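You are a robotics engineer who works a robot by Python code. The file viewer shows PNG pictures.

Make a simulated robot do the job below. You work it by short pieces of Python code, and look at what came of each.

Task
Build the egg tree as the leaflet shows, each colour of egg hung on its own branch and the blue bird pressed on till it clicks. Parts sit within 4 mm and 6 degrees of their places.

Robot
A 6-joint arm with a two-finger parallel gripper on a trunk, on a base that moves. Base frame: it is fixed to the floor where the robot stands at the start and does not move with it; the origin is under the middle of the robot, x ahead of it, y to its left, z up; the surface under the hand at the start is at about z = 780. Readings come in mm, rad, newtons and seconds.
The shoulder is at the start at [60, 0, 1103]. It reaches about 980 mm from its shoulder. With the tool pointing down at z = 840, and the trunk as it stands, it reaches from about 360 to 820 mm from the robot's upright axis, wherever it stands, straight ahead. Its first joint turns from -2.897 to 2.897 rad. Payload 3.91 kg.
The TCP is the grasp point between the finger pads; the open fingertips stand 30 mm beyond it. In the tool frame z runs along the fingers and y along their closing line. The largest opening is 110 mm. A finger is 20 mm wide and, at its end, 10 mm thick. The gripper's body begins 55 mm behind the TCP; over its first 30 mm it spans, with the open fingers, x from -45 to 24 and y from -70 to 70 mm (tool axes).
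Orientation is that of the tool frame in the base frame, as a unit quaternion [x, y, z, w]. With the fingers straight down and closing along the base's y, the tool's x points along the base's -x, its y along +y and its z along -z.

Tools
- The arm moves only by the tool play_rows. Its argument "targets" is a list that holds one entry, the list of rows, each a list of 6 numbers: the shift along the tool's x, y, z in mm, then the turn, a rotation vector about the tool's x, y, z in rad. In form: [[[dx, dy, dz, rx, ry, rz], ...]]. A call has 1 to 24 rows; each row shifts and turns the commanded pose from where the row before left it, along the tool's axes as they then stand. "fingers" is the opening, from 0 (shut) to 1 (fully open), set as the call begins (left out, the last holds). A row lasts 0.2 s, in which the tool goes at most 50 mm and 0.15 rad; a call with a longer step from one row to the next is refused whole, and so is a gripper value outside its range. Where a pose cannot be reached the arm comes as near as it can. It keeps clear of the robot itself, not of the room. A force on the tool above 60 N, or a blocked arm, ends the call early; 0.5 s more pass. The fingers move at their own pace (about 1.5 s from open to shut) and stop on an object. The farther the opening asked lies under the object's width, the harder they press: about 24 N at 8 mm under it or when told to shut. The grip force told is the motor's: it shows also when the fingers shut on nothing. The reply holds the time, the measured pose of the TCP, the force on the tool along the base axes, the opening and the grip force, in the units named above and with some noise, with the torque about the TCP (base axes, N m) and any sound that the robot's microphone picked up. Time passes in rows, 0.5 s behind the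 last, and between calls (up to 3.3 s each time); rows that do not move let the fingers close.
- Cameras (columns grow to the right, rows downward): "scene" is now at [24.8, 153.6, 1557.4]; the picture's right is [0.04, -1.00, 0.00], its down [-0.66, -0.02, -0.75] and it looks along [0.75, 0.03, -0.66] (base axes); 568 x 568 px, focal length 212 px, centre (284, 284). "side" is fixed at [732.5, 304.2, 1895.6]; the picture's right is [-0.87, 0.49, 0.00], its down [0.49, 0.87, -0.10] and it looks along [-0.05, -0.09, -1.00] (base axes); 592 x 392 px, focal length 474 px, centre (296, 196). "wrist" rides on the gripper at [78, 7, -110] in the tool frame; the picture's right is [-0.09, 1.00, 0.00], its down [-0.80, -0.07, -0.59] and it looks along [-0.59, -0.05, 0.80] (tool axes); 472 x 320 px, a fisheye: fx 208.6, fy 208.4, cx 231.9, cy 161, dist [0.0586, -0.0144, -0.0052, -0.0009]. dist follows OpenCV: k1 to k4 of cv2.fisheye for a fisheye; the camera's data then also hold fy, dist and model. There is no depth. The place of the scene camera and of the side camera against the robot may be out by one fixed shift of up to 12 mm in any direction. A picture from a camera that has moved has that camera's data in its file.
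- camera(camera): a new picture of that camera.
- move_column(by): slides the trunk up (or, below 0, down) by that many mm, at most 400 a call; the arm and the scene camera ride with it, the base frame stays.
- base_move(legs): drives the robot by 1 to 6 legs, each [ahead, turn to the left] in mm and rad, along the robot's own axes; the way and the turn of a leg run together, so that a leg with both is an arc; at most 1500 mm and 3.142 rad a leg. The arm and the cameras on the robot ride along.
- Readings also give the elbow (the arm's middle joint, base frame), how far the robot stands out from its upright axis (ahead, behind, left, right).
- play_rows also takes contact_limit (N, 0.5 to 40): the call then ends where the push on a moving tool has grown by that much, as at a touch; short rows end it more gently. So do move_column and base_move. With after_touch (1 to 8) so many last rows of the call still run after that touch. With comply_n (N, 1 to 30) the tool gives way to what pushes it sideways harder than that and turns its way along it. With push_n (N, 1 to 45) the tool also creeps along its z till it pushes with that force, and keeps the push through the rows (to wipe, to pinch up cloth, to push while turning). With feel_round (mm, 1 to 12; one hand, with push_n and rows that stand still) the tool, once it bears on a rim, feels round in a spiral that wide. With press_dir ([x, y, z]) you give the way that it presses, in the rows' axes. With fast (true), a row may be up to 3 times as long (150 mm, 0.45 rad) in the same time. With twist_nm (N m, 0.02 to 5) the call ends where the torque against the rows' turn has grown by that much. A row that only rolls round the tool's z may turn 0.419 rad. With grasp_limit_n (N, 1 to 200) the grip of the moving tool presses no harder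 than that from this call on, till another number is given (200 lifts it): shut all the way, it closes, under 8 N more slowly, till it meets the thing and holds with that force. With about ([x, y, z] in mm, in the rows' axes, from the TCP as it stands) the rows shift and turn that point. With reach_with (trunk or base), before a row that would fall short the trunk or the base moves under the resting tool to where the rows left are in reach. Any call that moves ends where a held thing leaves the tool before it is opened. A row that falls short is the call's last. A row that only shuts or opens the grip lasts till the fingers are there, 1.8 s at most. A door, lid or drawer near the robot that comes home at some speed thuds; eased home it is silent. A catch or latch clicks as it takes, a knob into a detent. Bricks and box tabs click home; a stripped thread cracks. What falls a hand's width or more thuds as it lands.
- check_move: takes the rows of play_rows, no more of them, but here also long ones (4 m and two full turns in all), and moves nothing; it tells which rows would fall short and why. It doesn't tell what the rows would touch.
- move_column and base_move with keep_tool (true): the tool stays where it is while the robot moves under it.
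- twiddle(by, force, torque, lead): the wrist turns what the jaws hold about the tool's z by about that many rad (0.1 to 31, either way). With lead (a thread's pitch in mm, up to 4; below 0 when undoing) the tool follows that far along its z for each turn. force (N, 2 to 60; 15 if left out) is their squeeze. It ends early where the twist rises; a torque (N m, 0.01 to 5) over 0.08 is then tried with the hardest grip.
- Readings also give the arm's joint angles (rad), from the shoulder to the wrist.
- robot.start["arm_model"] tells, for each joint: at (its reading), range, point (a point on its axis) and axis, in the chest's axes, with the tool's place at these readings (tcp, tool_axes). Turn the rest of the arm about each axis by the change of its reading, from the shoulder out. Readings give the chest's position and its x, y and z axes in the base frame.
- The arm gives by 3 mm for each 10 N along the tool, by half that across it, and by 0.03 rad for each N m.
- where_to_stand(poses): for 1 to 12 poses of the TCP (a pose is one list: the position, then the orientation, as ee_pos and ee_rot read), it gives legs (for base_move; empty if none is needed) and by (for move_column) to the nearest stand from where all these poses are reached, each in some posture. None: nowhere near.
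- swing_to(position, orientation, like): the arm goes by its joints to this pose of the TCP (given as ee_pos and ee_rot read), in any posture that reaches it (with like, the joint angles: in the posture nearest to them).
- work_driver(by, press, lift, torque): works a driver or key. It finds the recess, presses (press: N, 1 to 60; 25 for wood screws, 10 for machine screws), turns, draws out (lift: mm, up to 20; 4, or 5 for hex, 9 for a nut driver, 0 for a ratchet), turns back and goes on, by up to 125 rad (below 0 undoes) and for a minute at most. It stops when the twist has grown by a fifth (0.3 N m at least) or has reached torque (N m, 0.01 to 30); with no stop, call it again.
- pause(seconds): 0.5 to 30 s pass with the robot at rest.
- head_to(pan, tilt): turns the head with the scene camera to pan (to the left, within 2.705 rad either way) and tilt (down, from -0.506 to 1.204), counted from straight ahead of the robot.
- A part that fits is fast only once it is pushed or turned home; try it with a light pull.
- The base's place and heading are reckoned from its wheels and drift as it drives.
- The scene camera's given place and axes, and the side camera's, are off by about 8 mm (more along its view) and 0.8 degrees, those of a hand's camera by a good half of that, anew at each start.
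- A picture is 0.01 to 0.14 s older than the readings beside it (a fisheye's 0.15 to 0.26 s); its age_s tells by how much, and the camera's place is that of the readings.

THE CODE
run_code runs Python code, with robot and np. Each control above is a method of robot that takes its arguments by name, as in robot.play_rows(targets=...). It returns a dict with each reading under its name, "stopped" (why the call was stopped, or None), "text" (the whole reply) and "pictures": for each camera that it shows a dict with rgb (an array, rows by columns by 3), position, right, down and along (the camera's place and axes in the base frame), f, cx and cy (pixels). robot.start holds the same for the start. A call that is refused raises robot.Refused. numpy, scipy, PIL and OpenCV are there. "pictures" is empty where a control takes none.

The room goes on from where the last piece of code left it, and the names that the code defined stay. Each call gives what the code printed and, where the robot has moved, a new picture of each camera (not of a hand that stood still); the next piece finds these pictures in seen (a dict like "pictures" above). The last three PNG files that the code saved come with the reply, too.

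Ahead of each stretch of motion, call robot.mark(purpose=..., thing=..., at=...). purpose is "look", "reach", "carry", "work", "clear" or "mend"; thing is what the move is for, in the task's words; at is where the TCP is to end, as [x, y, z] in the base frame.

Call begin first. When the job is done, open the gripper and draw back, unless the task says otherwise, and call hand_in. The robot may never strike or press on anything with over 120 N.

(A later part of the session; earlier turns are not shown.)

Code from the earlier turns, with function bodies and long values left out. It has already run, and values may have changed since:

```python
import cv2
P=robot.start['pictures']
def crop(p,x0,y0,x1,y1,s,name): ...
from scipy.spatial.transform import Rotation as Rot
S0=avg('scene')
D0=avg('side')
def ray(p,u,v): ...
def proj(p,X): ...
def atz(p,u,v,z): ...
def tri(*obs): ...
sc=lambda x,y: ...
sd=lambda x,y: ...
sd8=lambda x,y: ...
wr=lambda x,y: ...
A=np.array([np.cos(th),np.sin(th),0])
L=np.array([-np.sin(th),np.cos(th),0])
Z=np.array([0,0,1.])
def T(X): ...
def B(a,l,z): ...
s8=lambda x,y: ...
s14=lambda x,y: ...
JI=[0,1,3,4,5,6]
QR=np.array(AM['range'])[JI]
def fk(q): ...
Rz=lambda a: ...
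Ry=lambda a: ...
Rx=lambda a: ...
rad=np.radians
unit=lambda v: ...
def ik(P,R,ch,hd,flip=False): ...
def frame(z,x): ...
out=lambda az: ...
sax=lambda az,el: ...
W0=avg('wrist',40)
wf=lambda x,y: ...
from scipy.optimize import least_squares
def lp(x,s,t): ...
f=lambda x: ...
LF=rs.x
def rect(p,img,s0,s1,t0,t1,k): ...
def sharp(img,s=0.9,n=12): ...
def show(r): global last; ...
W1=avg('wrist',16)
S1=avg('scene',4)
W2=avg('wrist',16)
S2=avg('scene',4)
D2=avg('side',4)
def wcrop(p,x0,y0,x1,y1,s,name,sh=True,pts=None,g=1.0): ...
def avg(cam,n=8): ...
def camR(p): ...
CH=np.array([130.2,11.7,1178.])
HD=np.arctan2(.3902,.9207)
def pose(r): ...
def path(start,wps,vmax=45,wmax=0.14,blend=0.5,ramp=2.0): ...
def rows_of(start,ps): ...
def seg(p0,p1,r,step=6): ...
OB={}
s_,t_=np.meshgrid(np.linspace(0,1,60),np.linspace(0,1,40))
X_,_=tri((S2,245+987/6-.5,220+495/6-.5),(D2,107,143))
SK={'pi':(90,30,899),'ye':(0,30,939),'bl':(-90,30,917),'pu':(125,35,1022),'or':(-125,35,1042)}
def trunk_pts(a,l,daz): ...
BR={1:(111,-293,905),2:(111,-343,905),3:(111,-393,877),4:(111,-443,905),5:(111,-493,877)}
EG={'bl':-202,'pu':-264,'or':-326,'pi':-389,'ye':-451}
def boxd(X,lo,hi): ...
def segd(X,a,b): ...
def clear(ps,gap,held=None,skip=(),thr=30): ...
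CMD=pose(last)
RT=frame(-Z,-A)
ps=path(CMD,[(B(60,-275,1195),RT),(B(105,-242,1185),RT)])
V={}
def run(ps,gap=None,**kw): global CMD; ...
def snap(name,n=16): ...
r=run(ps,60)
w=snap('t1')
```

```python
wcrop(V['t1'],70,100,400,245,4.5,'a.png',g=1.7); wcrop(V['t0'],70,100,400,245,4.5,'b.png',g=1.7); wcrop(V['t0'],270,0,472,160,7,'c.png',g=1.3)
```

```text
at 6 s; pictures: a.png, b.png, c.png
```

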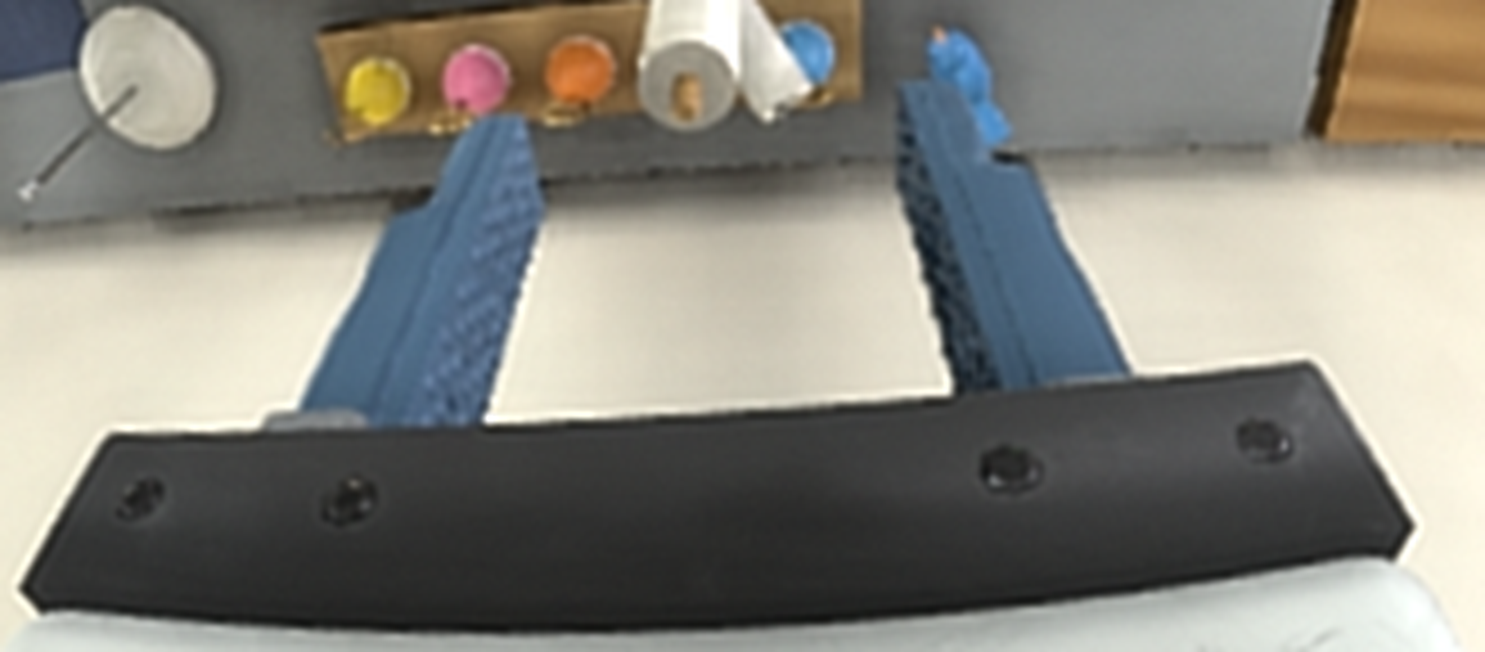

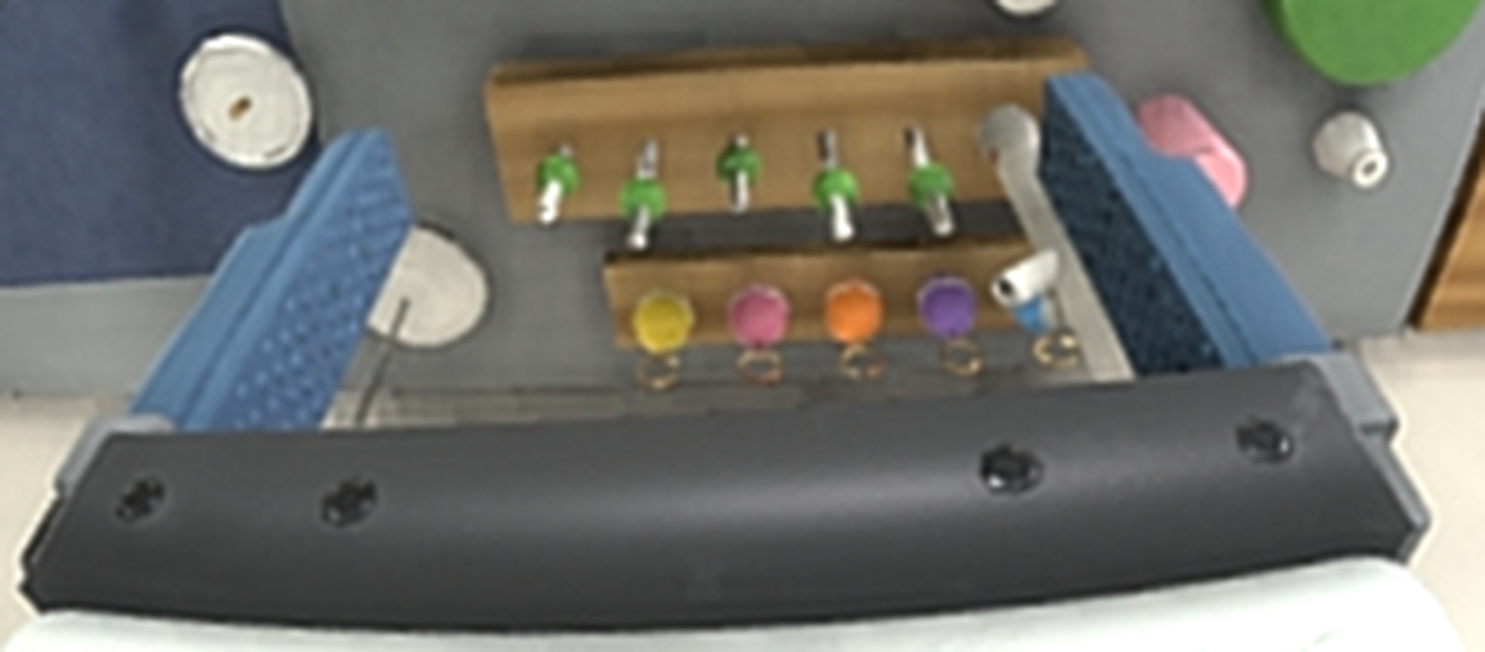

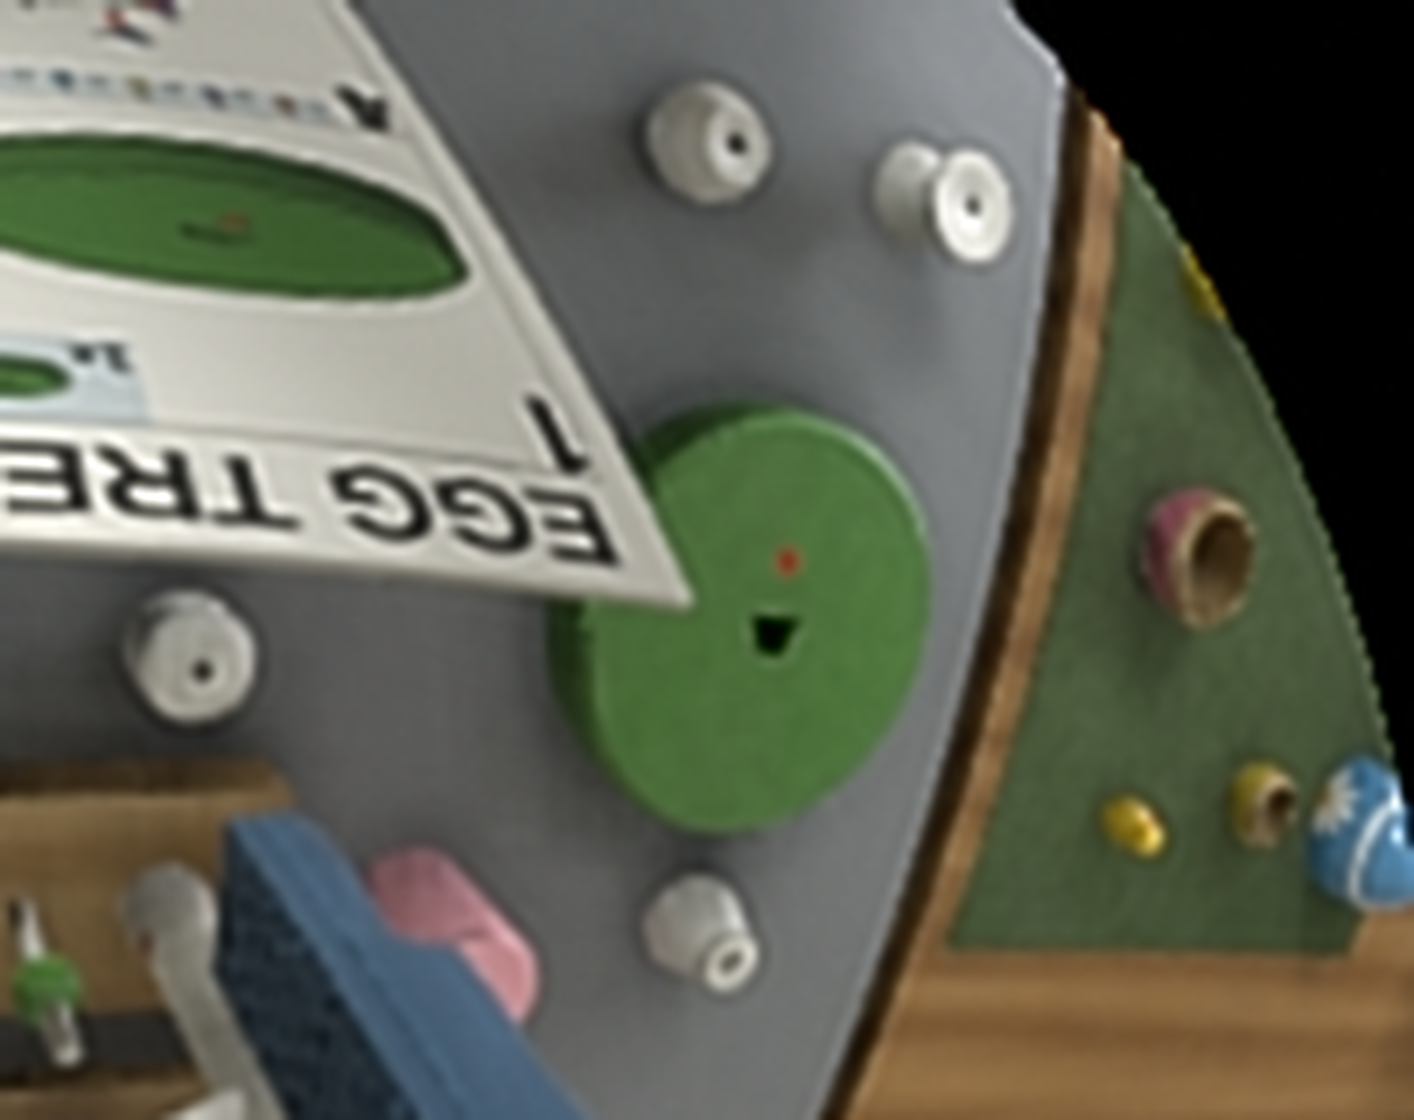

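```python
cp=lambda x0,y0,s:(lambda x,y:np.array([x0+x/s-.5,y0+y/s-.5]))
CPOS=np.array([77.8,7.0,-110.]); CROT=Rot.from_matrix(np.array([[-0.0888,0.996,0.0004],[-0.802,-0.0712,-0.5931],[-0.5907,-0.0529,0.8051]]).T).as_matrix()
WK={k:W0[k] for k in ('f','fy','cx','cy','dist','model')}
def mk(K,pos,R): return dict(K,position=pos,right=R[:,0],down=R[:,1],along=R[:,2])
def toolpose(w):
    p1,R1=pose(w['st']); R2=Rot.from_matrix(camR(w)).as_matrix()@CROT.T; p2=w['position']-R2@CPOS
    st=w['st']; p3,R3,_,_=fk(np.array(st['joint angles'])[JI]); C=np.array(st['chest axes']).T; p3=C@p3+st['chest position']; R3=C@R3
    return (p1+p2+.5*p3)/2.5, Rot.from_matrix([R1,R2,R3]).mean([1,1,.7]).as_matrix()
OBS=[]  # (view, name, uv, sigma)
def add(view,f,sig=0.4,**pts):
    global OBS
    for n,xy in pts.items():
        OBS=[o for o in OBS if (o[0],o[1])!=(view,n)]; OBS.append((view,n,f(*xy),sig))
FIX={'side':D0,'S0':S0,'S2':S2}
add('side',cp(150,110,4),hole=(987,547),dot=(1017,508),v1=(1105,252),v2=(1263,373),v3=(859,760),v4=(644,321),cand=(671,602),beak=(565,721),leafTL=(832,136))
add('side',cp(155,130,8),peg=(986,643),ttop=(986,649),r_or=(983,833),r_pu=(1159,627),r_bl=(922,811),r_ye=(898,600),r_pi=(1108,588),k1=(868,587),k2=(728,471),k3=(603,373),k4=(447,245),k5=(331,154),
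    rBL=(1052,947),rFL=(1255,702),rBR=(145,205),eBL=(871,1336),eFL=(1026,1146),eBR=(22,633),eFR=(181,450),Eye=(183,616),Epi=(348,751),Eor=(514,887),Epu=(681,1024),Ebl=(848,1162))
add('S0',cp(195,235,7),hole=(202,706),dot=(209,744),v1=(347,944),v2=(123,1017),v3=(149,535),v4=(563,577),cand=(357,462),leafTL=(572,436))
add('S0',cp(255,240,14),peg=(200,85),r_pu=(160,404),r_pi=(246,737),k1=(370,742),k2=(510,708),k4=(777,650))
add('S2',cp(245,220,6),hole=(171,771),dot=(167,809),v3=(171,610),v4=(489,765),cand=(343,607),leafTL=(521,686),peg=(560,354),r_pu=(511,477),r_pi=(511,614),k1=(569,628),k2=(634,629),k3=(692,662),k4=(770,637),k5=(824,667))
add('t0',cp(270,0,7),hole=(773,635),dot=(787,561),v1=(737,143),v2=(973,205),v3=(730,961),v4=(203,669),leafTL=(694,605),yel=(1134,826))
add('t0',cp(165,100,8),k1=(894,330),k2=(726,336),k3=(553,296),k4=(383,354),k5=(231,313),r_ye=(1028,511),rBR=(148,398),eFR=(315,474),eBR=(337,618),Eye=(418,572),Epi=(589,561),Eor=(757,552),Epu=(923,546),t1=(918,402),t2=(739,410),t3=(556,362),t4=(374,426),t5=(212,380))
add('t0',cp(70,100,4.5),wick=(239,106))
add('t1',cp(0,0,3),0.5,hole=(997,40),v3=(1009,216),v4=(684,62),yel=(1239,174),wick=(191,222),k3=(479,214),k4=(401,235),k5=(361,238),rBR=(351,287),eFR=(423,325),Eye=(461,359))
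add('t1',cp(170,30,7),peg=(370,657),ttop=(370,622),r_pu=(501,273),r_pi=(395,149),r_ye=(239,346),k1=(218,275),k2=(52,293),rFL=(551,80),rBL=(559,353),eFL=(639,464),eBL=(641,647),Epi=(41,613),Eor=(204,600),cand=(792,300),beak=(757,534))
# tool-fixed features
f_=cp(70,100,4.5)
TP=[((10,-30.2,30),f_(523,117)),((-10,-30.2,30),f_(544,210)),((10,30.2,30),f_(898,85)),((-10,30.2,30),f_(898,181)),((10,-55,30),f_(384,129)),((-10,-55,30),f_(414,216)),((10,55,30),f_(1046,77)),((-10,55,30),f_(1038,168))]
SYM=[(f_(108,436),f_(1311,360)),(f_(20,589),f_(1414,526)),(f_(141,499),f_(1265,440)),(f_(349,502),f_(1010,468))]
rv=lambda v:Rot.from_rotvec(v).as_matrix()
PT={}; EXT=np.zeros(6); VP={}; CAM={}
def ba(verbose=True,extra=None):
    global EXT
    views=sorted({o[0] for o in OBS}); wv=[v for v in views if v not in FIX]
    base={v:toolpose(V[v]) for v in wv}
    names=[n for n in sorted({o[1] for o in OBS}) if sum(o[1]==n for o in OBS)>1]
    def cams(x):
        cpos=CPOS+x[:3]; crot=rv(x[3:6]/1000)@CROT; C={'tool':mk(WK,cpos,crot)}; tp={}
        for i,v in enumerate(views):
            d=x[6+6*i:12+6*i]
            if v in FIX: p=FIX[v]; C[v]=mk({k:p[k] for k in('f','cx','cy')},p['position']+d[:3],rv(d[3:]/1000)@camR(p))
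            else:
                p,R=base[v]; p=p+d[:3]; R=rv(d[3:]/1000)@R; tp[v]=(p,R); C[v]=mk(WK,p+R@cpos,R@crot)
        return C,tp
    n0=6+6*len(views); x=np.zeros(n0+3*len(names)); x[:6]=EXT; C,_=cams(x)
    for j,n in enumerate(names): x[n0+3*j:n0+3*j+3]=tri(*[(C[o[0]],*o[2]) for o in OBS if o[1]==n])[0]
    sg=np.r_[[4]*3,[8]*3,np.concatenate([[15]*3+[20]*3 if v in FIX else [.45]*3+[1.2]*3 for v in views])]
    G={v:[o for o in OBS if o[0]==v and o[1] in names] for v in views}
    GI={v:([names.index(o[1]) for o in g],np.array([o[2] for o in g]),np.array([o[3] for o in g])[:,None]) for v,g in G.items() if g}
    tpX=np.array([t[0] for t in TP],float); tpU=np.array([t[1] for t in TP])
    def res(x):
        C,_=cams(x); X=x[n0:].reshape(-1,3); out_=[x[:n0]/sg]
        for v,(ii,uv,s) in GI.items(): out_.append(((proj(C[v],X[ii])-uv)/s).ravel())
        out_.append(((proj(C['tool'],tpX)-tpU)/[.5,1.]).ravel())
        for a,b in SYM:
            o,d1=ray(C['tool'],*a); _,d2=ray(C['tool'],*b); m=np.array([1,-1,1]); n=unit(np.cross(d1,d2*m)); out_.append([(o-o*m)@n/0.15])
        if extra: out_.append(extra(dict(zip(names,X))))
        return np.concatenate(out_)
    rs=least_squares(res,x,loss='soft_l1',f_scale=2); x=rs.x; EXT=x[:6]; C,tp=cams(x); CAM.update(C); VP.update(tp)
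    cov=np.sqrt(np.diag(np.linalg.inv(rs.jac.T@rs.jac)))
    PT.update(zip(names,x[n0:].reshape(-1,3)))
    print('ext',EXT,'sd',cov[:6],'cost',round(rs.cost,1),len(rs.fun)-len(x))
    print('tool res',(proj(C['tool'],tpX)-tpU).ravel())
    for i,v in enumerate(views):
        if verbose is True or (verbose and v in verbose): print(v,x[6+6*i:12+6*i])
    for o in OBS:
        if o[1] in names:
            e=proj(C[o[0]],PT[o[1]])-o[2]
            if np.linalg.norm(e)>2.5*o[3]: print('  res',o[0],o[1],e)
    for j,n in enumerate(names):
        if verbose is True or (verbose and n in verbose): print(n,T(PT[n]),cov[n0+3*j:n0+3*j+3])
ba()
```

```text
ext [-3.88  2.13  3.78 -1.2  -3.14 -0.91] sd [0.73 0.59 0.6  2.46 4.64 2.83] cost 28.1 136
tool res [ 0.15 -1.56  0.66  0.57 -0.22 -1.29 -0.36  1.12 -0.14 -0.71  0.04  1.84  0.25 -1.23 -0.2   2.02]
S0 [  6.16   5.79   0.43 -22.09   2.82  -1.66]
S2 [  1.2    2.    -1.05 -17.88  -7.85   4.83]
side [ 3.   -6.95 -2.94 -4.2  -1.64 -9.69]
t0 [-0.05 -0.   -0.06  0.06  0.21  0.15]
t1 [ 0.04  0.    0.06 -0.02 -0.17 -0.02]
Eor [ 238.85 -337.87  806.72] [2.29 1.59 3.25]
Epi [ 237.74 -399.57  807.01] [2.35 1.62 3.24]
Epu [ 239.68 -276.13  808.02] [2.29 1.7  3.38]
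Eye [ 236.76 -461.55  808.22] [2.47 1.72 3.39]
beak [ 223.68 -140.28  819.47] [2.26 1.88 4.77]
cand [ 135.21 -135.43  844.87] [1.9  1.45 3.06]
dot [-27.97 -11.21 809.97] [2.11 1.71 2.91]
eBL [ 275.89 -179.04  797.21] [2.56 1.94 4.9 ]
eBR [ 271.32 -498.85  792.36] [2.73 1.9  3.7 ]
eFL [ 207.51 -177.21  785.52] [2.38 1.81 5.69]
eFR [ 201.84 -496.17  793.29] [2.49 1.76 3.44]
hole [  0.83 -11.59 810.65] [2.1  1.67 2.83]
k1 [ 110.74 -304.85  865.95] [1.67 1.14 2.4 ]
k2 [ 109.37 -354.3   867.36] [1.68 1.16 2.38]
k3 [ 108.48 -404.24  836.23] [1.89 1.31 2.85]
k4 [ 107.66 -454.19  867.52] [1.83 1.29 2.48]
k5 [ 107.31 -504.25  837.56] [2.04 1.48 2.85]
leafTL [ -75.94 -217.75 1041.72] [0.95 0.9  1.61]
peg [ 110.96 -249.53 1130.63] [1.16 0.63 2.12]
rBL [ 157.33 -205.97  813.01] [2.11 1.5  6.05]
rBR [ 151.69 -544.6   812.11] [2.35 1.75 3.29]
rFL [  67.45 -203.5   816.82] [1.87 1.28 8.95]
r_pi [  74.02 -249.26  919.61] [1.42 0.96 2.67]
r_pu [  81.64 -228.21 1048.47] [0.98 0.72 2.31]
r_ye [ 110.82 -287.    956.86] [1.32 0.94 2.17]
ttop [ 111.6  -249.98 1118.76] [1.24 0.65 2.58]
v1 [-175.61  -60.18  814.24] [2.19 1.5  3.02]
v2 [-175.18   52.41  814.17] [2.42 1.91 3.18]
v3 [139.26   1.61 820.32] [2.16 1.97 2.97]
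v4 [  18.83 -243.68  814.44] [1.8  1.14 2.62]
wick [  54.29 -696.42  812.3 ] [3.35 3.01 4.87]
yel [ 81.74 264.19 797.1 ] [3.1  6.99 6.33]
at 6 s; pictures: none, as the robot has not moved
```

```python
TP=[((np.sign(t[0][0])*8.8,t[0][1],t[0][2]),t[1]) for t in TP]
def snap(name,n=16,upd=True):
    global CMD
    w=avg('wrist',n); w['st']=last; w['cmd']=CMD; V[name]=w; p,R=toolpose(w); VP[name]=(p,R)
    t=CAM['tool']; CAM[name]=mk(WK,p+R@t['position'],R@camR(t))
    print('   fused',T(p),'vs cmd',CMD[1].T@(p-CMD[0]),Rot.from_matrix(CMD[1].T@R).as_rotvec()*1000)
    if upd: CMD=(p,R)
    return w
ba(['ttop','peg','hole'])
CMD=VP['t1']; print(T(CMD[0]))
RT=Rz(rad(-1))@frame(-Z,-A)
g=B(111.4,-250,1101)
ps=path(CMD,[(g+55*Z,RT),(g,RT)],vmax=25); clear(ps,44)
r=run(ps,44); w=snap('t2')
wcrop(w,0,0,472,240,3,'a.png',g=1.2); wcrop(w,160,30,300,210,7,'b.png',g=1.2)
```

```text
ext [-4.2   2.19  3.88 -0.98 -2.44 -0.6 ] sd [0.71 0.58 0.59 2.46 4.63 2.81] cost 22.2 136
tool res [ 0.37 -0.29  0.28 -0.85 -0.19  0.01 -0.31 -0.37  0.15  0.52 -0.48  0.48  0.2   0.04  0.03  0.53]
hole [  0.92 -11.61 810.36] [2.08 1.67 2.83]
peg [ 111.2  -249.55 1130.41] [1.15 0.63 2.12]
ttop [ 111.83 -250.   1118.55] [1.23 0.64 2.58]
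[ 105.74 -243.25 1187.46]
rows 6 near: {('trunk', 'finger'): (1, 2), ('trunk', 'body'): (21, 5)}
  joint margin [2.81 1.45 1.   2.86 0.87 2.97] max step [0.01 0.03 0.02 0.   0.05 0.  ] min q5 0.97
t 7.3 stop None T [ 111.31 -250.21 1099.8 ] F [0.9, -0.2, -0.3] M [0.01, 0.02, 0.01] gap 44.6 0.1 q [0.056, 0.609, 0.0, 1.564, 0.005, 0.967, -0.021]
    {"joints allow a turn about the tool's z of": [2.967, -2.967]}
   err vs cmd (tool) [ 0.08 -0.21  1.2 ] [-1.97 -0.37 10.12]
   fused [ 111.51 -249.13 1100.  ] vs cmd [-0.1   0.87  1.  ] [-3.7  -1.54  7.66]
at 7 s; pictures: scene, wrist, side, a.png, b.png
```

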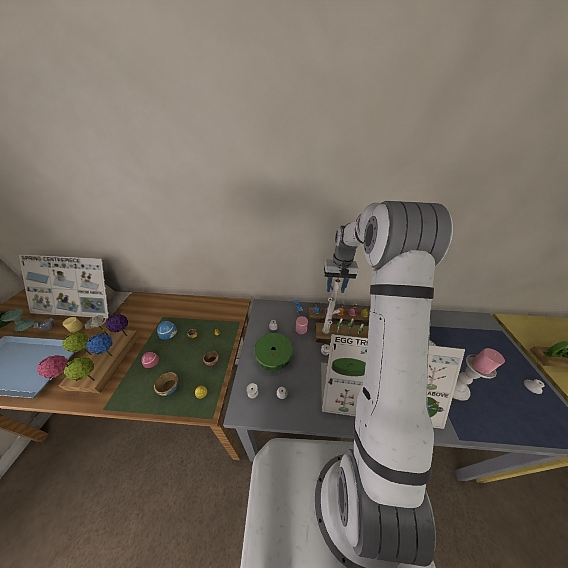

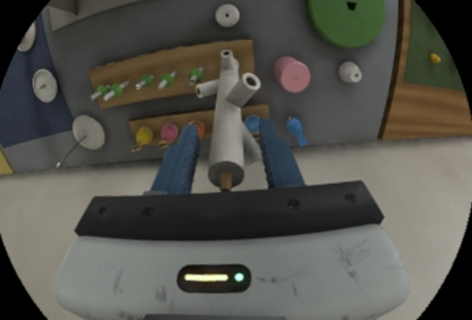

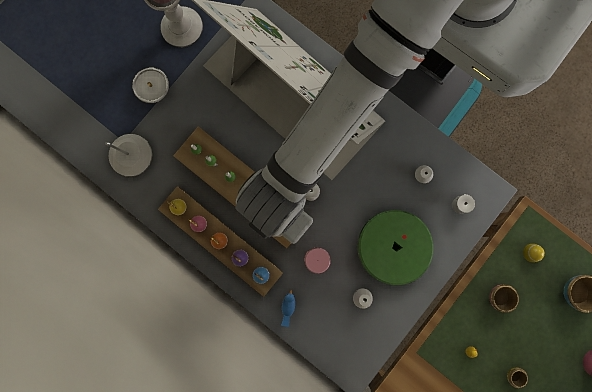

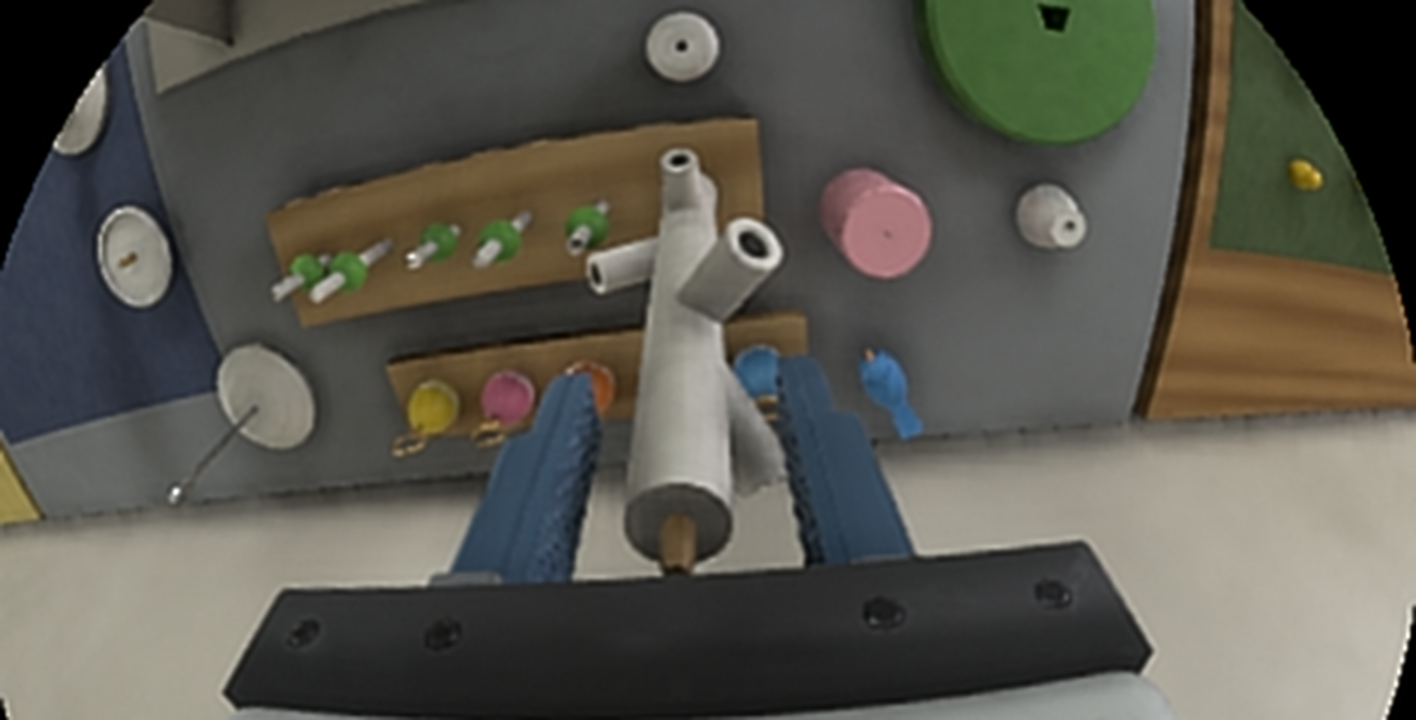

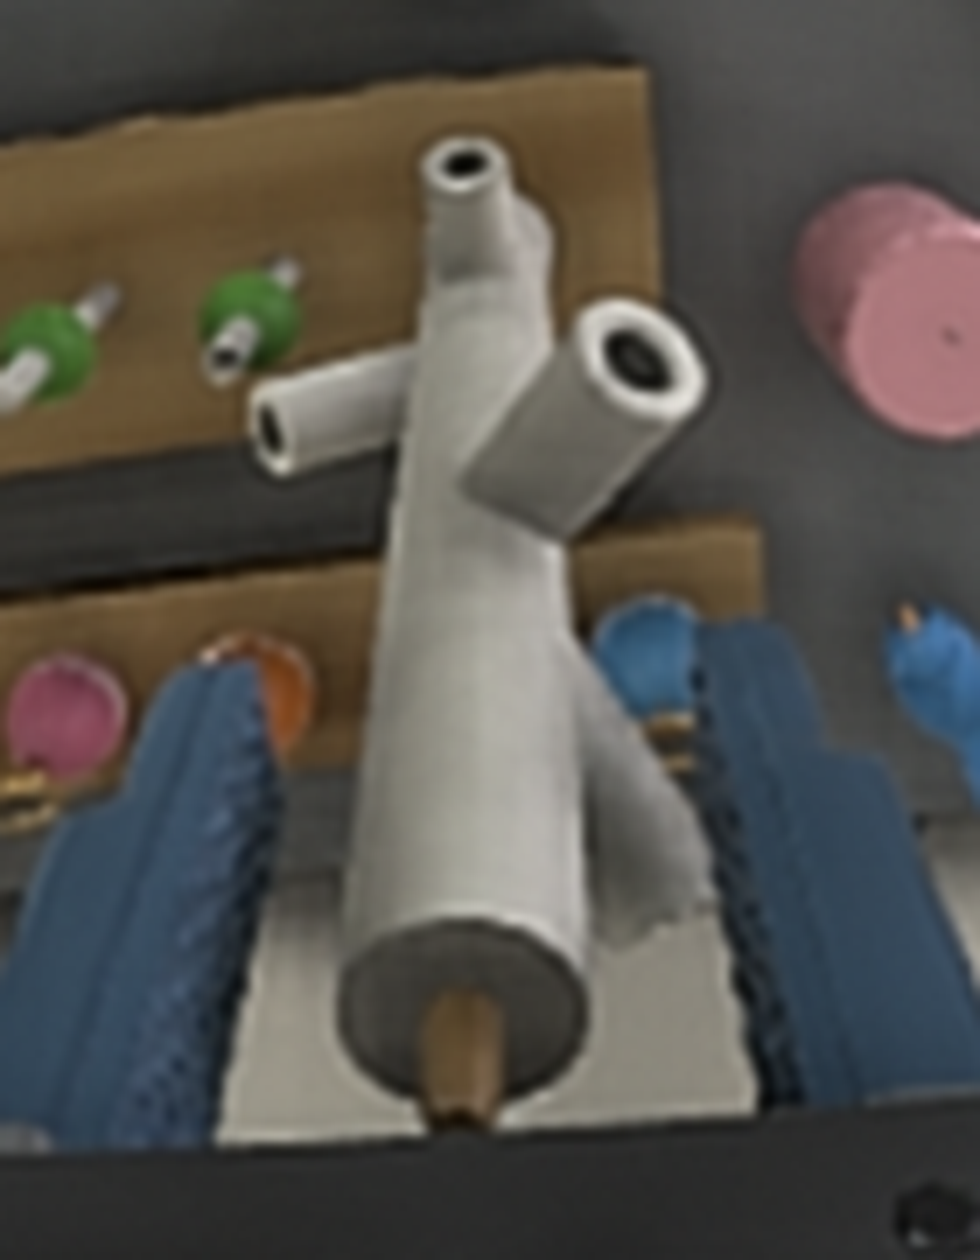

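```python
add('t2',cp(0,0,3),0.5,hole=(1054,17),v3=(1068,226),v4=(681,46),yel=(1304,174),wick=(127,260),k2=(499,240),k3=(439,242),k4=(347,272),k5=(308,272),rBR=(305,327),eFR=(387,366),Eye=(433,404),cand=(887,234),beak=(867,349))
add('t2',cp(160,30,7),ttop=(463,1016),r_pu=(640,364),r_pi=(465,164),r_ye=(272,428),k1=(249,319),rFL=(648,69),eFL=(763,531),Epi=(65,717))
ba(['t0','t1','t2','ttop','hole','r_pu','r_pi','r_ye','k1','k2','k3','k4','k5','rFL','rBL','rBR','dot'])
p,R=VP['t2']
for n in ['ttop','r_pu','r_pi','r_ye']: print(n,R.T@(PT[n]-p))
print(T(p),Rot.from_matrix(R@frame(-Z,-A).T).as_rotvec()@np.stack([A,L,Z],1)*1000)
```

```text
ext [-4.61  2.19  3.66 -0.96  0.59 -0.6 ] sd [0.6  0.5  0.55 2.11 3.63 2.4 ] cost 30.1 180
tool res [ 0.37 -0.3   0.27 -0.83 -0.2   0.   -0.3  -0.35  0.15  0.5  -0.49  0.5   0.19  0.03  0.04  0.55]
t0 [-0.1  -0.04 -0.08 -0.16  0.36  0.12]
t1 [-0.    0.01 -0.08 -0.17 -0.11 -0.31]
t2 [ 0.09  0.04  0.17  0.35 -0.19  0.37]
dot [-28.94 -11.25 809.31] [1.6  1.45 2.64]
hole [ -0.14 -11.62 809.91] [1.55 1.34 2.44]
k1 [ 109.47 -305.11  865.36] [1.21 0.85 2.1 ]
k2 [ 108.16 -354.59  867.01] [1.24 0.92 2.06]
k3 [ 107.52 -404.45  835.51] [1.41 1.09 2.38]
k4 [ 106.62 -454.38  867.13] [1.37 1.1  2.04]
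k5 [ 106.21 -504.48  836.44] [1.54 1.29 2.33]
rBL [ 156.26 -206.13  812.34] [1.62 1.22 5.87]
rBR [ 150.81 -545.11  809.59] [1.84 1.55 2.81]
rFL [  66.41 -203.8   813.32] [1.32 1.02 7.21]
r_pi [  73.34 -249.19  919.14] [0.99 0.67 2.46]
r_pu [  81.43 -228.15 1048.12] [0.7  0.53 2.  ]
r_ye [ 110.27 -287.13  955.97] [0.96 0.66 1.9 ]
ttop [ 111.49 -249.9  1118.91] [0.92 0.45 1.34]
ttop [  0.06  -0.7  -18.74]
r_pu [30.78 20.02 52.08]
r_pi [ 38.58  -1.73 180.95]
r_ye [  0.66 -38.59 144.05]
[ 111.61 -249.13 1100.17] [  3.95  -1.87 -24.75]
at 7 s; pictures: none, as the robot has not moved
```

```python
r=run([CMD],0); w=snap('t3',upd=False)
robot.mark(purpose='carry',thing='tree trunk',at=list(B(0,-11.6,1100)))
RV=Rz(rad(-1.4))@frame(-Z,-A); p0=CMD[0]
r=run([(p0+Z*h,RV) for h in (3,8,14,20,27,35,45,55)],contact_limit=15)
w=snap('t4'); S3=avg('scene',4)
wcrop(V['t3'],160,30,300,210,6,'a.png',g=1.2); wcrop(w,160,30,300,210,6,'b.png',g=1.2); wcrop(S3,290,230,370,350,9,'c.png')
```

```text
t 8.2 stop None T [ 113.21 -250.33 1099.8 ] F [0.3, -0.7, -0.9] M [-0.02, -0.03, 0.01] gap 20.4 23.6 q [0.054, 0.611, 0.0, 1.562, 0.003, 0.967, -0.019]
    {'mean force': [0.15, -0.23, -0.23], "joints allow a turn about the tool's z of": [2.967, -2.967]}
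   err vs cmd (tool) [-1.72 -1.16  0.2 ] [1.74 1.16 2.46]
   fused [ 112.7  -248.96 1099.75] vs cmd [-1.18  0.2   0.25] [ 0.97  0.34 -0.12]
t 10.9 stop None T [ 111.11 -249.37 1155.2 ] F [0.4, 0.0, -1.4] M [0.01, 0.01, -0.01] gap 20.5 24.0 q [0.054, 0.548, 0.0, 1.508, 0.003, 1.084, -0.019]
    {"joints allow a turn about the tool's z of": [2.967, -2.967]}
   err vs cmd (tool) [ 0.39 -0.25 -0.2 ] [-1.97 -0.36  3.14]
   fused [ 110.88 -249.25 1154.88] vs cmd [ 0.63 -0.13  0.13] [-2.8  -1.1   0.43]
at 11 s; pictures: scene, wrist, side, a.png, b.png, c.png
```

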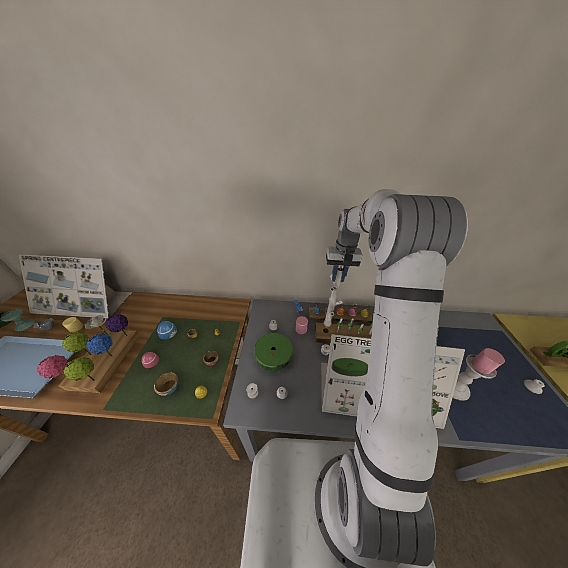

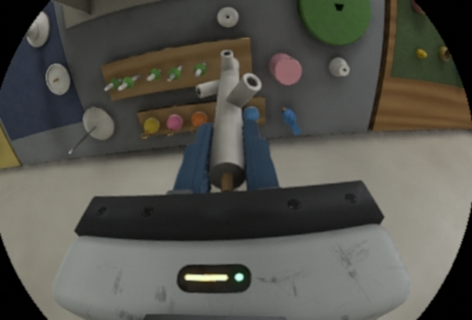

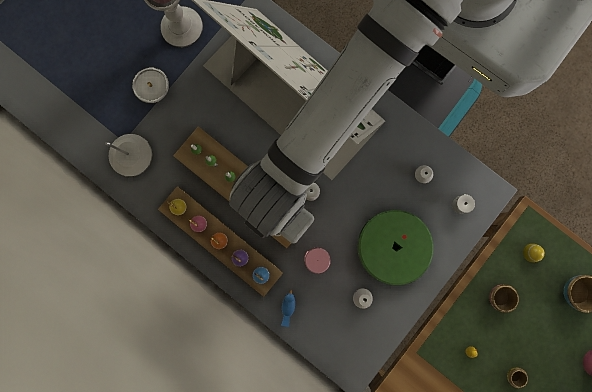

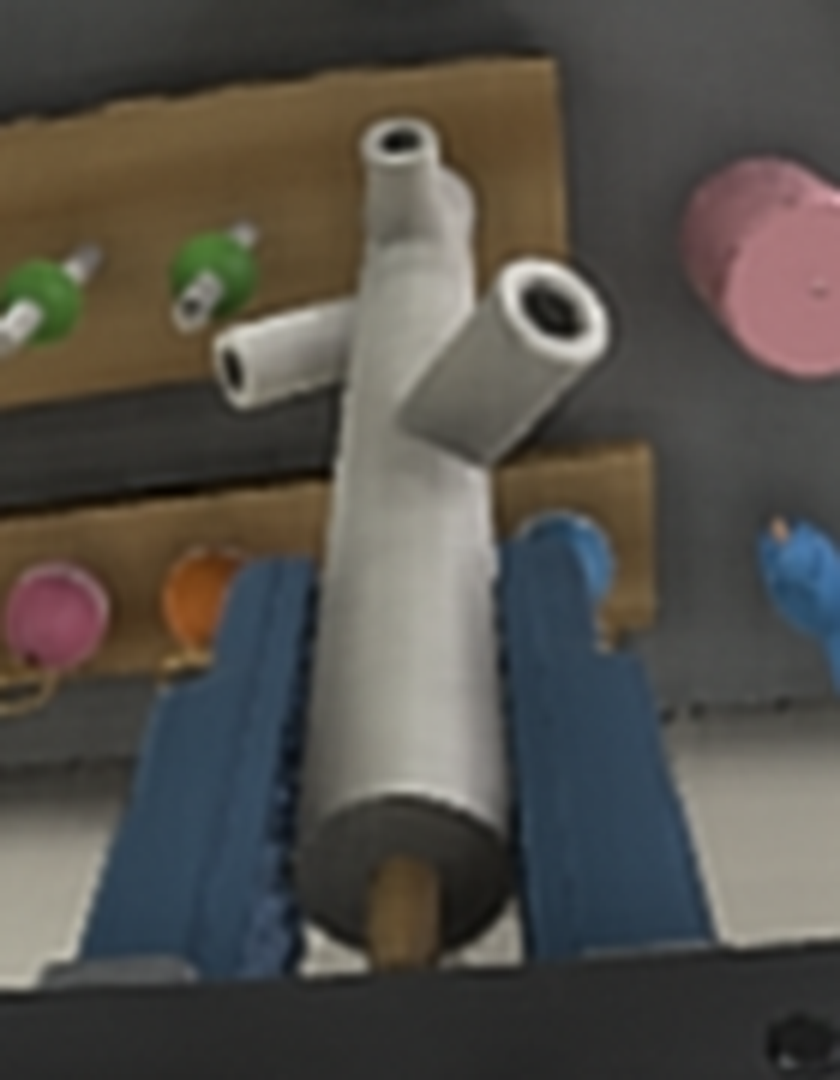

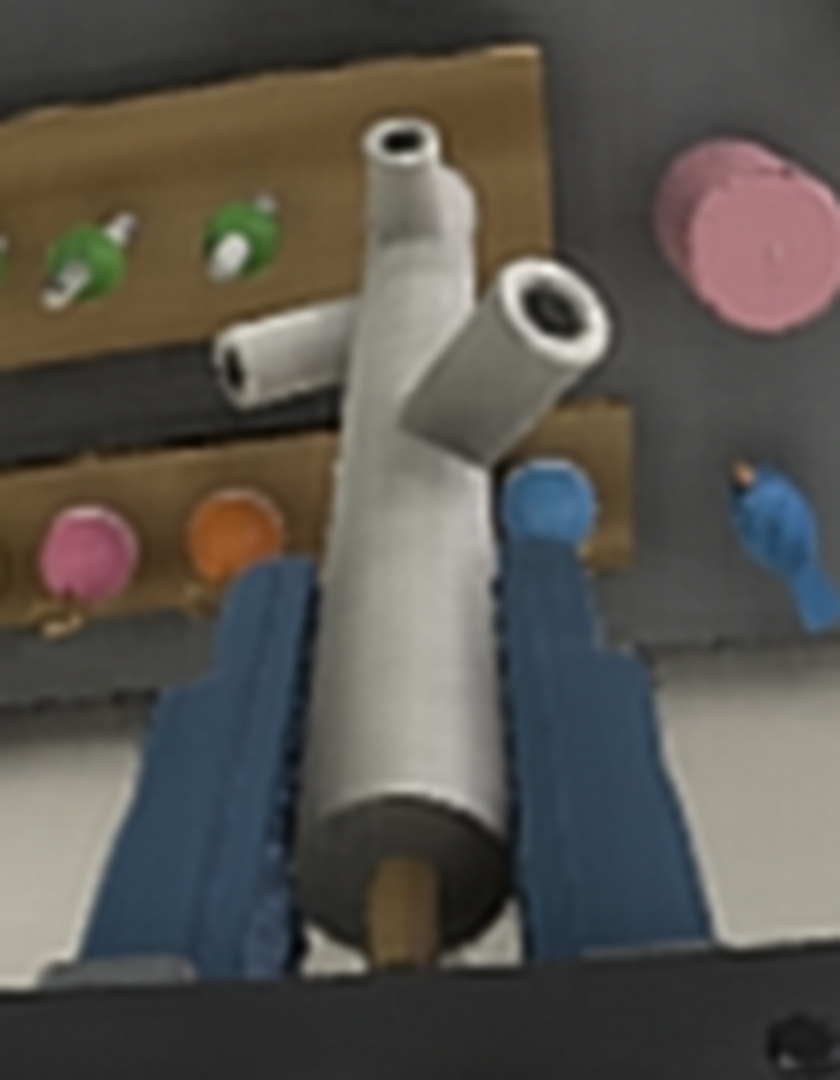

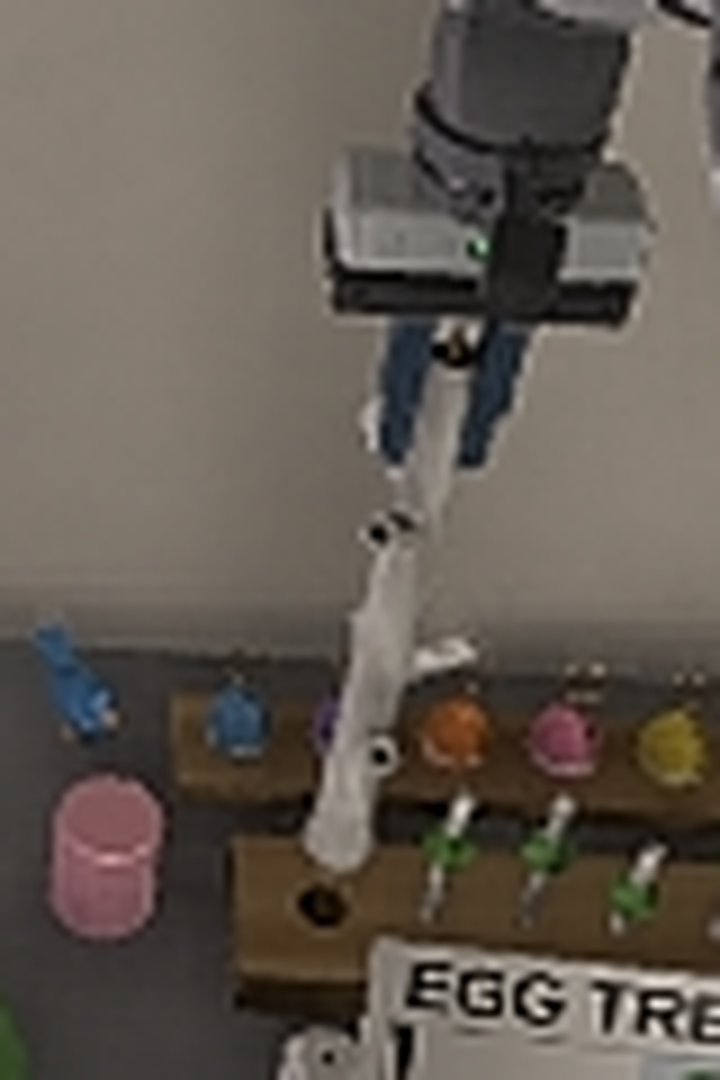

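```python
from scipy.ndimage import map_coordinates
def cylsdf(X,c):
    p0,p1,r=c; ax=p1-p0; ln=np.linalg.norm(ax); ax=ax/ln; d=X-p0; t=d@ax; rr=np.linalg.norm(d-t[...,None]*ax,axis=-1)
    return np.maximum(rr-r,np.maximum(-t,t-ln))
def edges(cyls,rings,o,nl=14,nc=24):
    Pn=[];Tn=[]
    for p0,p1,r in cyls:
        ax=unit(p1-p0); v=o-p0; v=v-ax*(v@ax); D=np.linalg.norm(v); v/=D; w_=np.cross(ax,v); c=min(r/D,.999)
        for sg in(1,-1):
            Pn.append(np.linspace(p0,p1,nl+2)[1:-1]+r*(c*v+sg*np.sqrt(1-c*c)*w_)); Tn.append(np.tile(ax,(nl,1)))
    for c,ax,r in rings:
        e1=unit(np.cross(ax,[.31,.57,.11])); e2=np.cross(ax,e1); t=np.arange(nc)[:,None]*2*np.pi/nc
        Pn.append(c+r*(np.cos(t)*e1+np.sin(t)*e2)); Tn.append(-np.sin(t)*e1+np.cos(t)*e2)
    return np.vstack(Pn),np.vstack(Tn)
def findedge(img,uv,nn,rng,thr):
    s=np.arange(-rng-.5,rng+.51,.125); Q=uv[:,None]+s[None,:,None]*nn[:,None]
    I=np.stack([map_coordinates(img[...,c],[Q[...,1],Q[...,0]],order=3,mode='nearest') for c in range(3)],-1)
    g=np.linalg.norm(I[:,8:]-I[:,:-8],axis=2); k=g.argmax(1); ok=(k>0)&(k<g.shape[1]-1)&(g.max(1)>thr)
    return uv+s[4:-4][k][:,None]*nn,ok
def fitmodel(model,x0,sg,views,its=(2.5,1.5,1.2,1.0),thr=10,verbose=True):
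    """views: list of (key, cam, img, mask function); model(x,key)->cyls,rings"""
    x=np.array(x0,float); x0=x.copy(); sg=np.array(sg,float)
    for rng in its:
        M=[]
        for key,cam,img,mf in views:
            cy,ri=model(x,key); o=cam['position']; Pn,Tn=edges(cy,ri,o); uv=proj(cam,Pn); t=proj(cam,Pn+.1*Tn)-uv; t/=np.linalg.norm(t,axis=1)[:,None]; nn=t[:,::-1]*[1,-1]
            d=o-Pn; d/=np.linalg.norm(d,axis=1)[:,None]; Q=Pn[:,None]+np.arange(0,330,1.5)[None,:,None]*d[:,None]
            vis=np.min([cylsdf(Q,c).min(1) for c in cy],0)>-.15
            e,ok=findedge(img,uv,nn,rng,thr); ok&=vis&(uv[:,0]>2)&(uv[:,1]>2)&(uv[:,0]<img.shape[1]-3)&(uv[:,1]<img.shape[0]-3)
            if mf is not None: ok&=mf(uv)
            M.append((ok,e[ok],nn[ok]))
        def res(x):
            o_=[(x-x0)/sg]
            for (key,cam,img,mf),(ok,e,nn) in zip(views,M):
                Pn,_=edges(*model(x,key),cam['position']); o_.append(((proj(cam,Pn[ok])-e)*nn).sum(1)/.3)
            return np.concatenate(o_)
        rs=least_squares(res,x,loss='soft_l1',x_scale=sg); x=rs.x
    sd_=np.sqrt(np.diag(np.linalg.inv(rs.jac.T@rs.jac)))
    if verbose: print('n',[m[0].sum() for m in M],'rms px',.3*np.sqrt(np.mean(rs.fun[len(x):]**2)))
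    return x,sd_,M
def handmask(gap,m=2):
    im=np.zeros((320,472),np.uint8)
    for s in(1,-1):
        X=[(x,s*(gap/2+y),z) for x in(-10,10) for y,z in((0,30),(8,30),(15,0),(17,-55),(0,-55))]
        cv2.fillConvexPoly(im,cv2.convexHull(np.round(proj(CAM['tool'],np.array(X,float))).astype(np.int32)),1)
    cv2.fillPoly(im,[np.array([(93,196),(362,179),(420,290),(420,320),(50,320),(50,280)])],1)
    im=cv2.dilate(im,np.ones((2*m+1,2*m+1),np.uint8))
    return lambda uv:im[np.clip(uv[:,1].round().astype(int),0,319),np.clip(uv[:,0].round().astype(int),0,471)]==0
# trunk frame: origin at top face centre, axes as (A,L,Z) when it stands in the base
SHN='rt rs rh Llo Lup ello elup azup hpi hye hbl hpu hor rf hf'.split()
SH0=[11,9,4.5,43,45,30,35,125,221,184,202,96,77,16,303]; SHS=[1,1,1,4,4,6,6,3,4,4,4,4,4,2,4]
def trunk_geo(sh,top,R):
    s=dict(zip(SHN,sh)); z=R@Z; cy=[(top-z*s['hf'],top-z*150,s['rt']),(top-z*150,top,s['rt']),(top-z*(s['hf']+4),top-z*s['hf'],s['rf']),(top,top+z*14,3)]
    ri=[(top,z,s['rt']),(top-z*(s['hf']+2),z,s['rf'])]; mo={}
    for k,az in dict(pi=90,ye=0,bl=-90,pu=s['azup'],**{'or':-s['azup']}).items():
        up=k in('pu','or'); ax=R@sax(az,s['elup' if up else 'ello']); p0=top-z*s['h'+k]; p1=p0+ax*s['Lup' if up else 'Llo']
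        cy.append((p0,p1,s['rs'])); ri+=[(p1,ax,s['rs']),(p1,ax,s['rh'])]; mo[k]=(p1,ax)
    return cy,ri,mo
TM=np.stack([A,L,Z],1)
def tpose(y): return B(*y[:3]),rv(TM@[rad(y[3]),rad(y[4]),0])@Rz(rad(y[5]))
def tmodel(x,key): return trunk_geo(x[:15],*tpose(x[15+6*key:21+6*key]))[:2]
add('t4',cp(160,30,6),k1=(241,240),k2=(86,262),rFL=(540,46),eFL=(632,403),eBL=(635,568),Epi=(88,553),Eor=(235,537),cand=(773,252),beak=(740,462))
ba(['t4'])
img=lambda n:V[n]['all'][0] if len(V[n]['all'])==1 else np.mean(V[n]['all'],0)
vs=[(0,CAM['t0'],img('t0'),handmask(110)),(0,CAM['t1'],img('t1'),handmask(60)),(0,CAM['t2'],img('t2'),handmask(44)),(0,CAM['side'],np.mean(D0['all'],0),None),(1,CAM['t4'],img('t4'),handmask(21))]
x,sd_,M=fitmodel(tmodel,SH0+[111.5,-249.9,1119,-.5,0,-92]+[109.8,-249.3,1174,-.5,0,-92],SHS+[2,2,2,1,1,4]*2,vs)
for n,a,b in zip(SHN,x,sd_): print(n,round(a,2),round(b,2),end='; ')
print(); print(x[15:21],sd_[15:21]); print(x[21:],sd_[21:]); SH=x[:15]; XT=x
wcrop(V['t4'],180,35,280,200,7,'a.png',sh=False,pts=M[4][1]); wcrop(V['t4'],180,35,280,200,7,'b.png',pts=proj(CAM['t4'],edges(*tmodel(x,1),CAM['t4']['position'])[0][M[4][0]]))
wcrop(D0,255,195,310,245,16,'c.png',pts=proj(CAM['side'],edges(*tmodel(x,0),CAM['side']['position'])[0][M[3][0]]))
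```

```text
ext [-4.54  2.21  3.7  -0.88  0.07 -0.44] sd [0.6  0.5  0.55 2.09 3.62 2.37] cost 35.1 198
tool res [ 0.37 -0.29  0.27 -0.82 -0.2   0.   -0.3  -0.36  0.15  0.51 -0.49  0.5   0.19  0.03  0.04  0.54]
t4 [-0.05  0.23 -0.2   0.65  0.06  0.05]
n [np.int64(23), np.int64(189), np.int64(141), np.int64(219), np.int64(151)] rms px 0.45146595218721025
rt 10.19 0.05; rs 8.12 0.06; rh 3.54 0.08; Llo 39.28 0.16; Lup 41.37 0.34; ello 14.25 0.8; elup 31.46 0.65; azup 128.31 0.33; hpi 214.79 0.84; hye 182.22 0.81; hbl 197.03 1.09; hpu 87.78 0.72; hor 77.89 0.58; rf 19.76 0.14; hf 300.47 1.0; 
[ 111.9  -250.15 1119.08   -0.49    0.3   -94.87] [0.12 0.04 0.22 0.03 0.04 0.16]
[ 110.63 -249.08 1174.46   -0.68    0.52  -95.28] [0.32 0.06 0.44 0.03 0.1  0.21]
at 11 s; pictures: a.png, b.png, c.png
```

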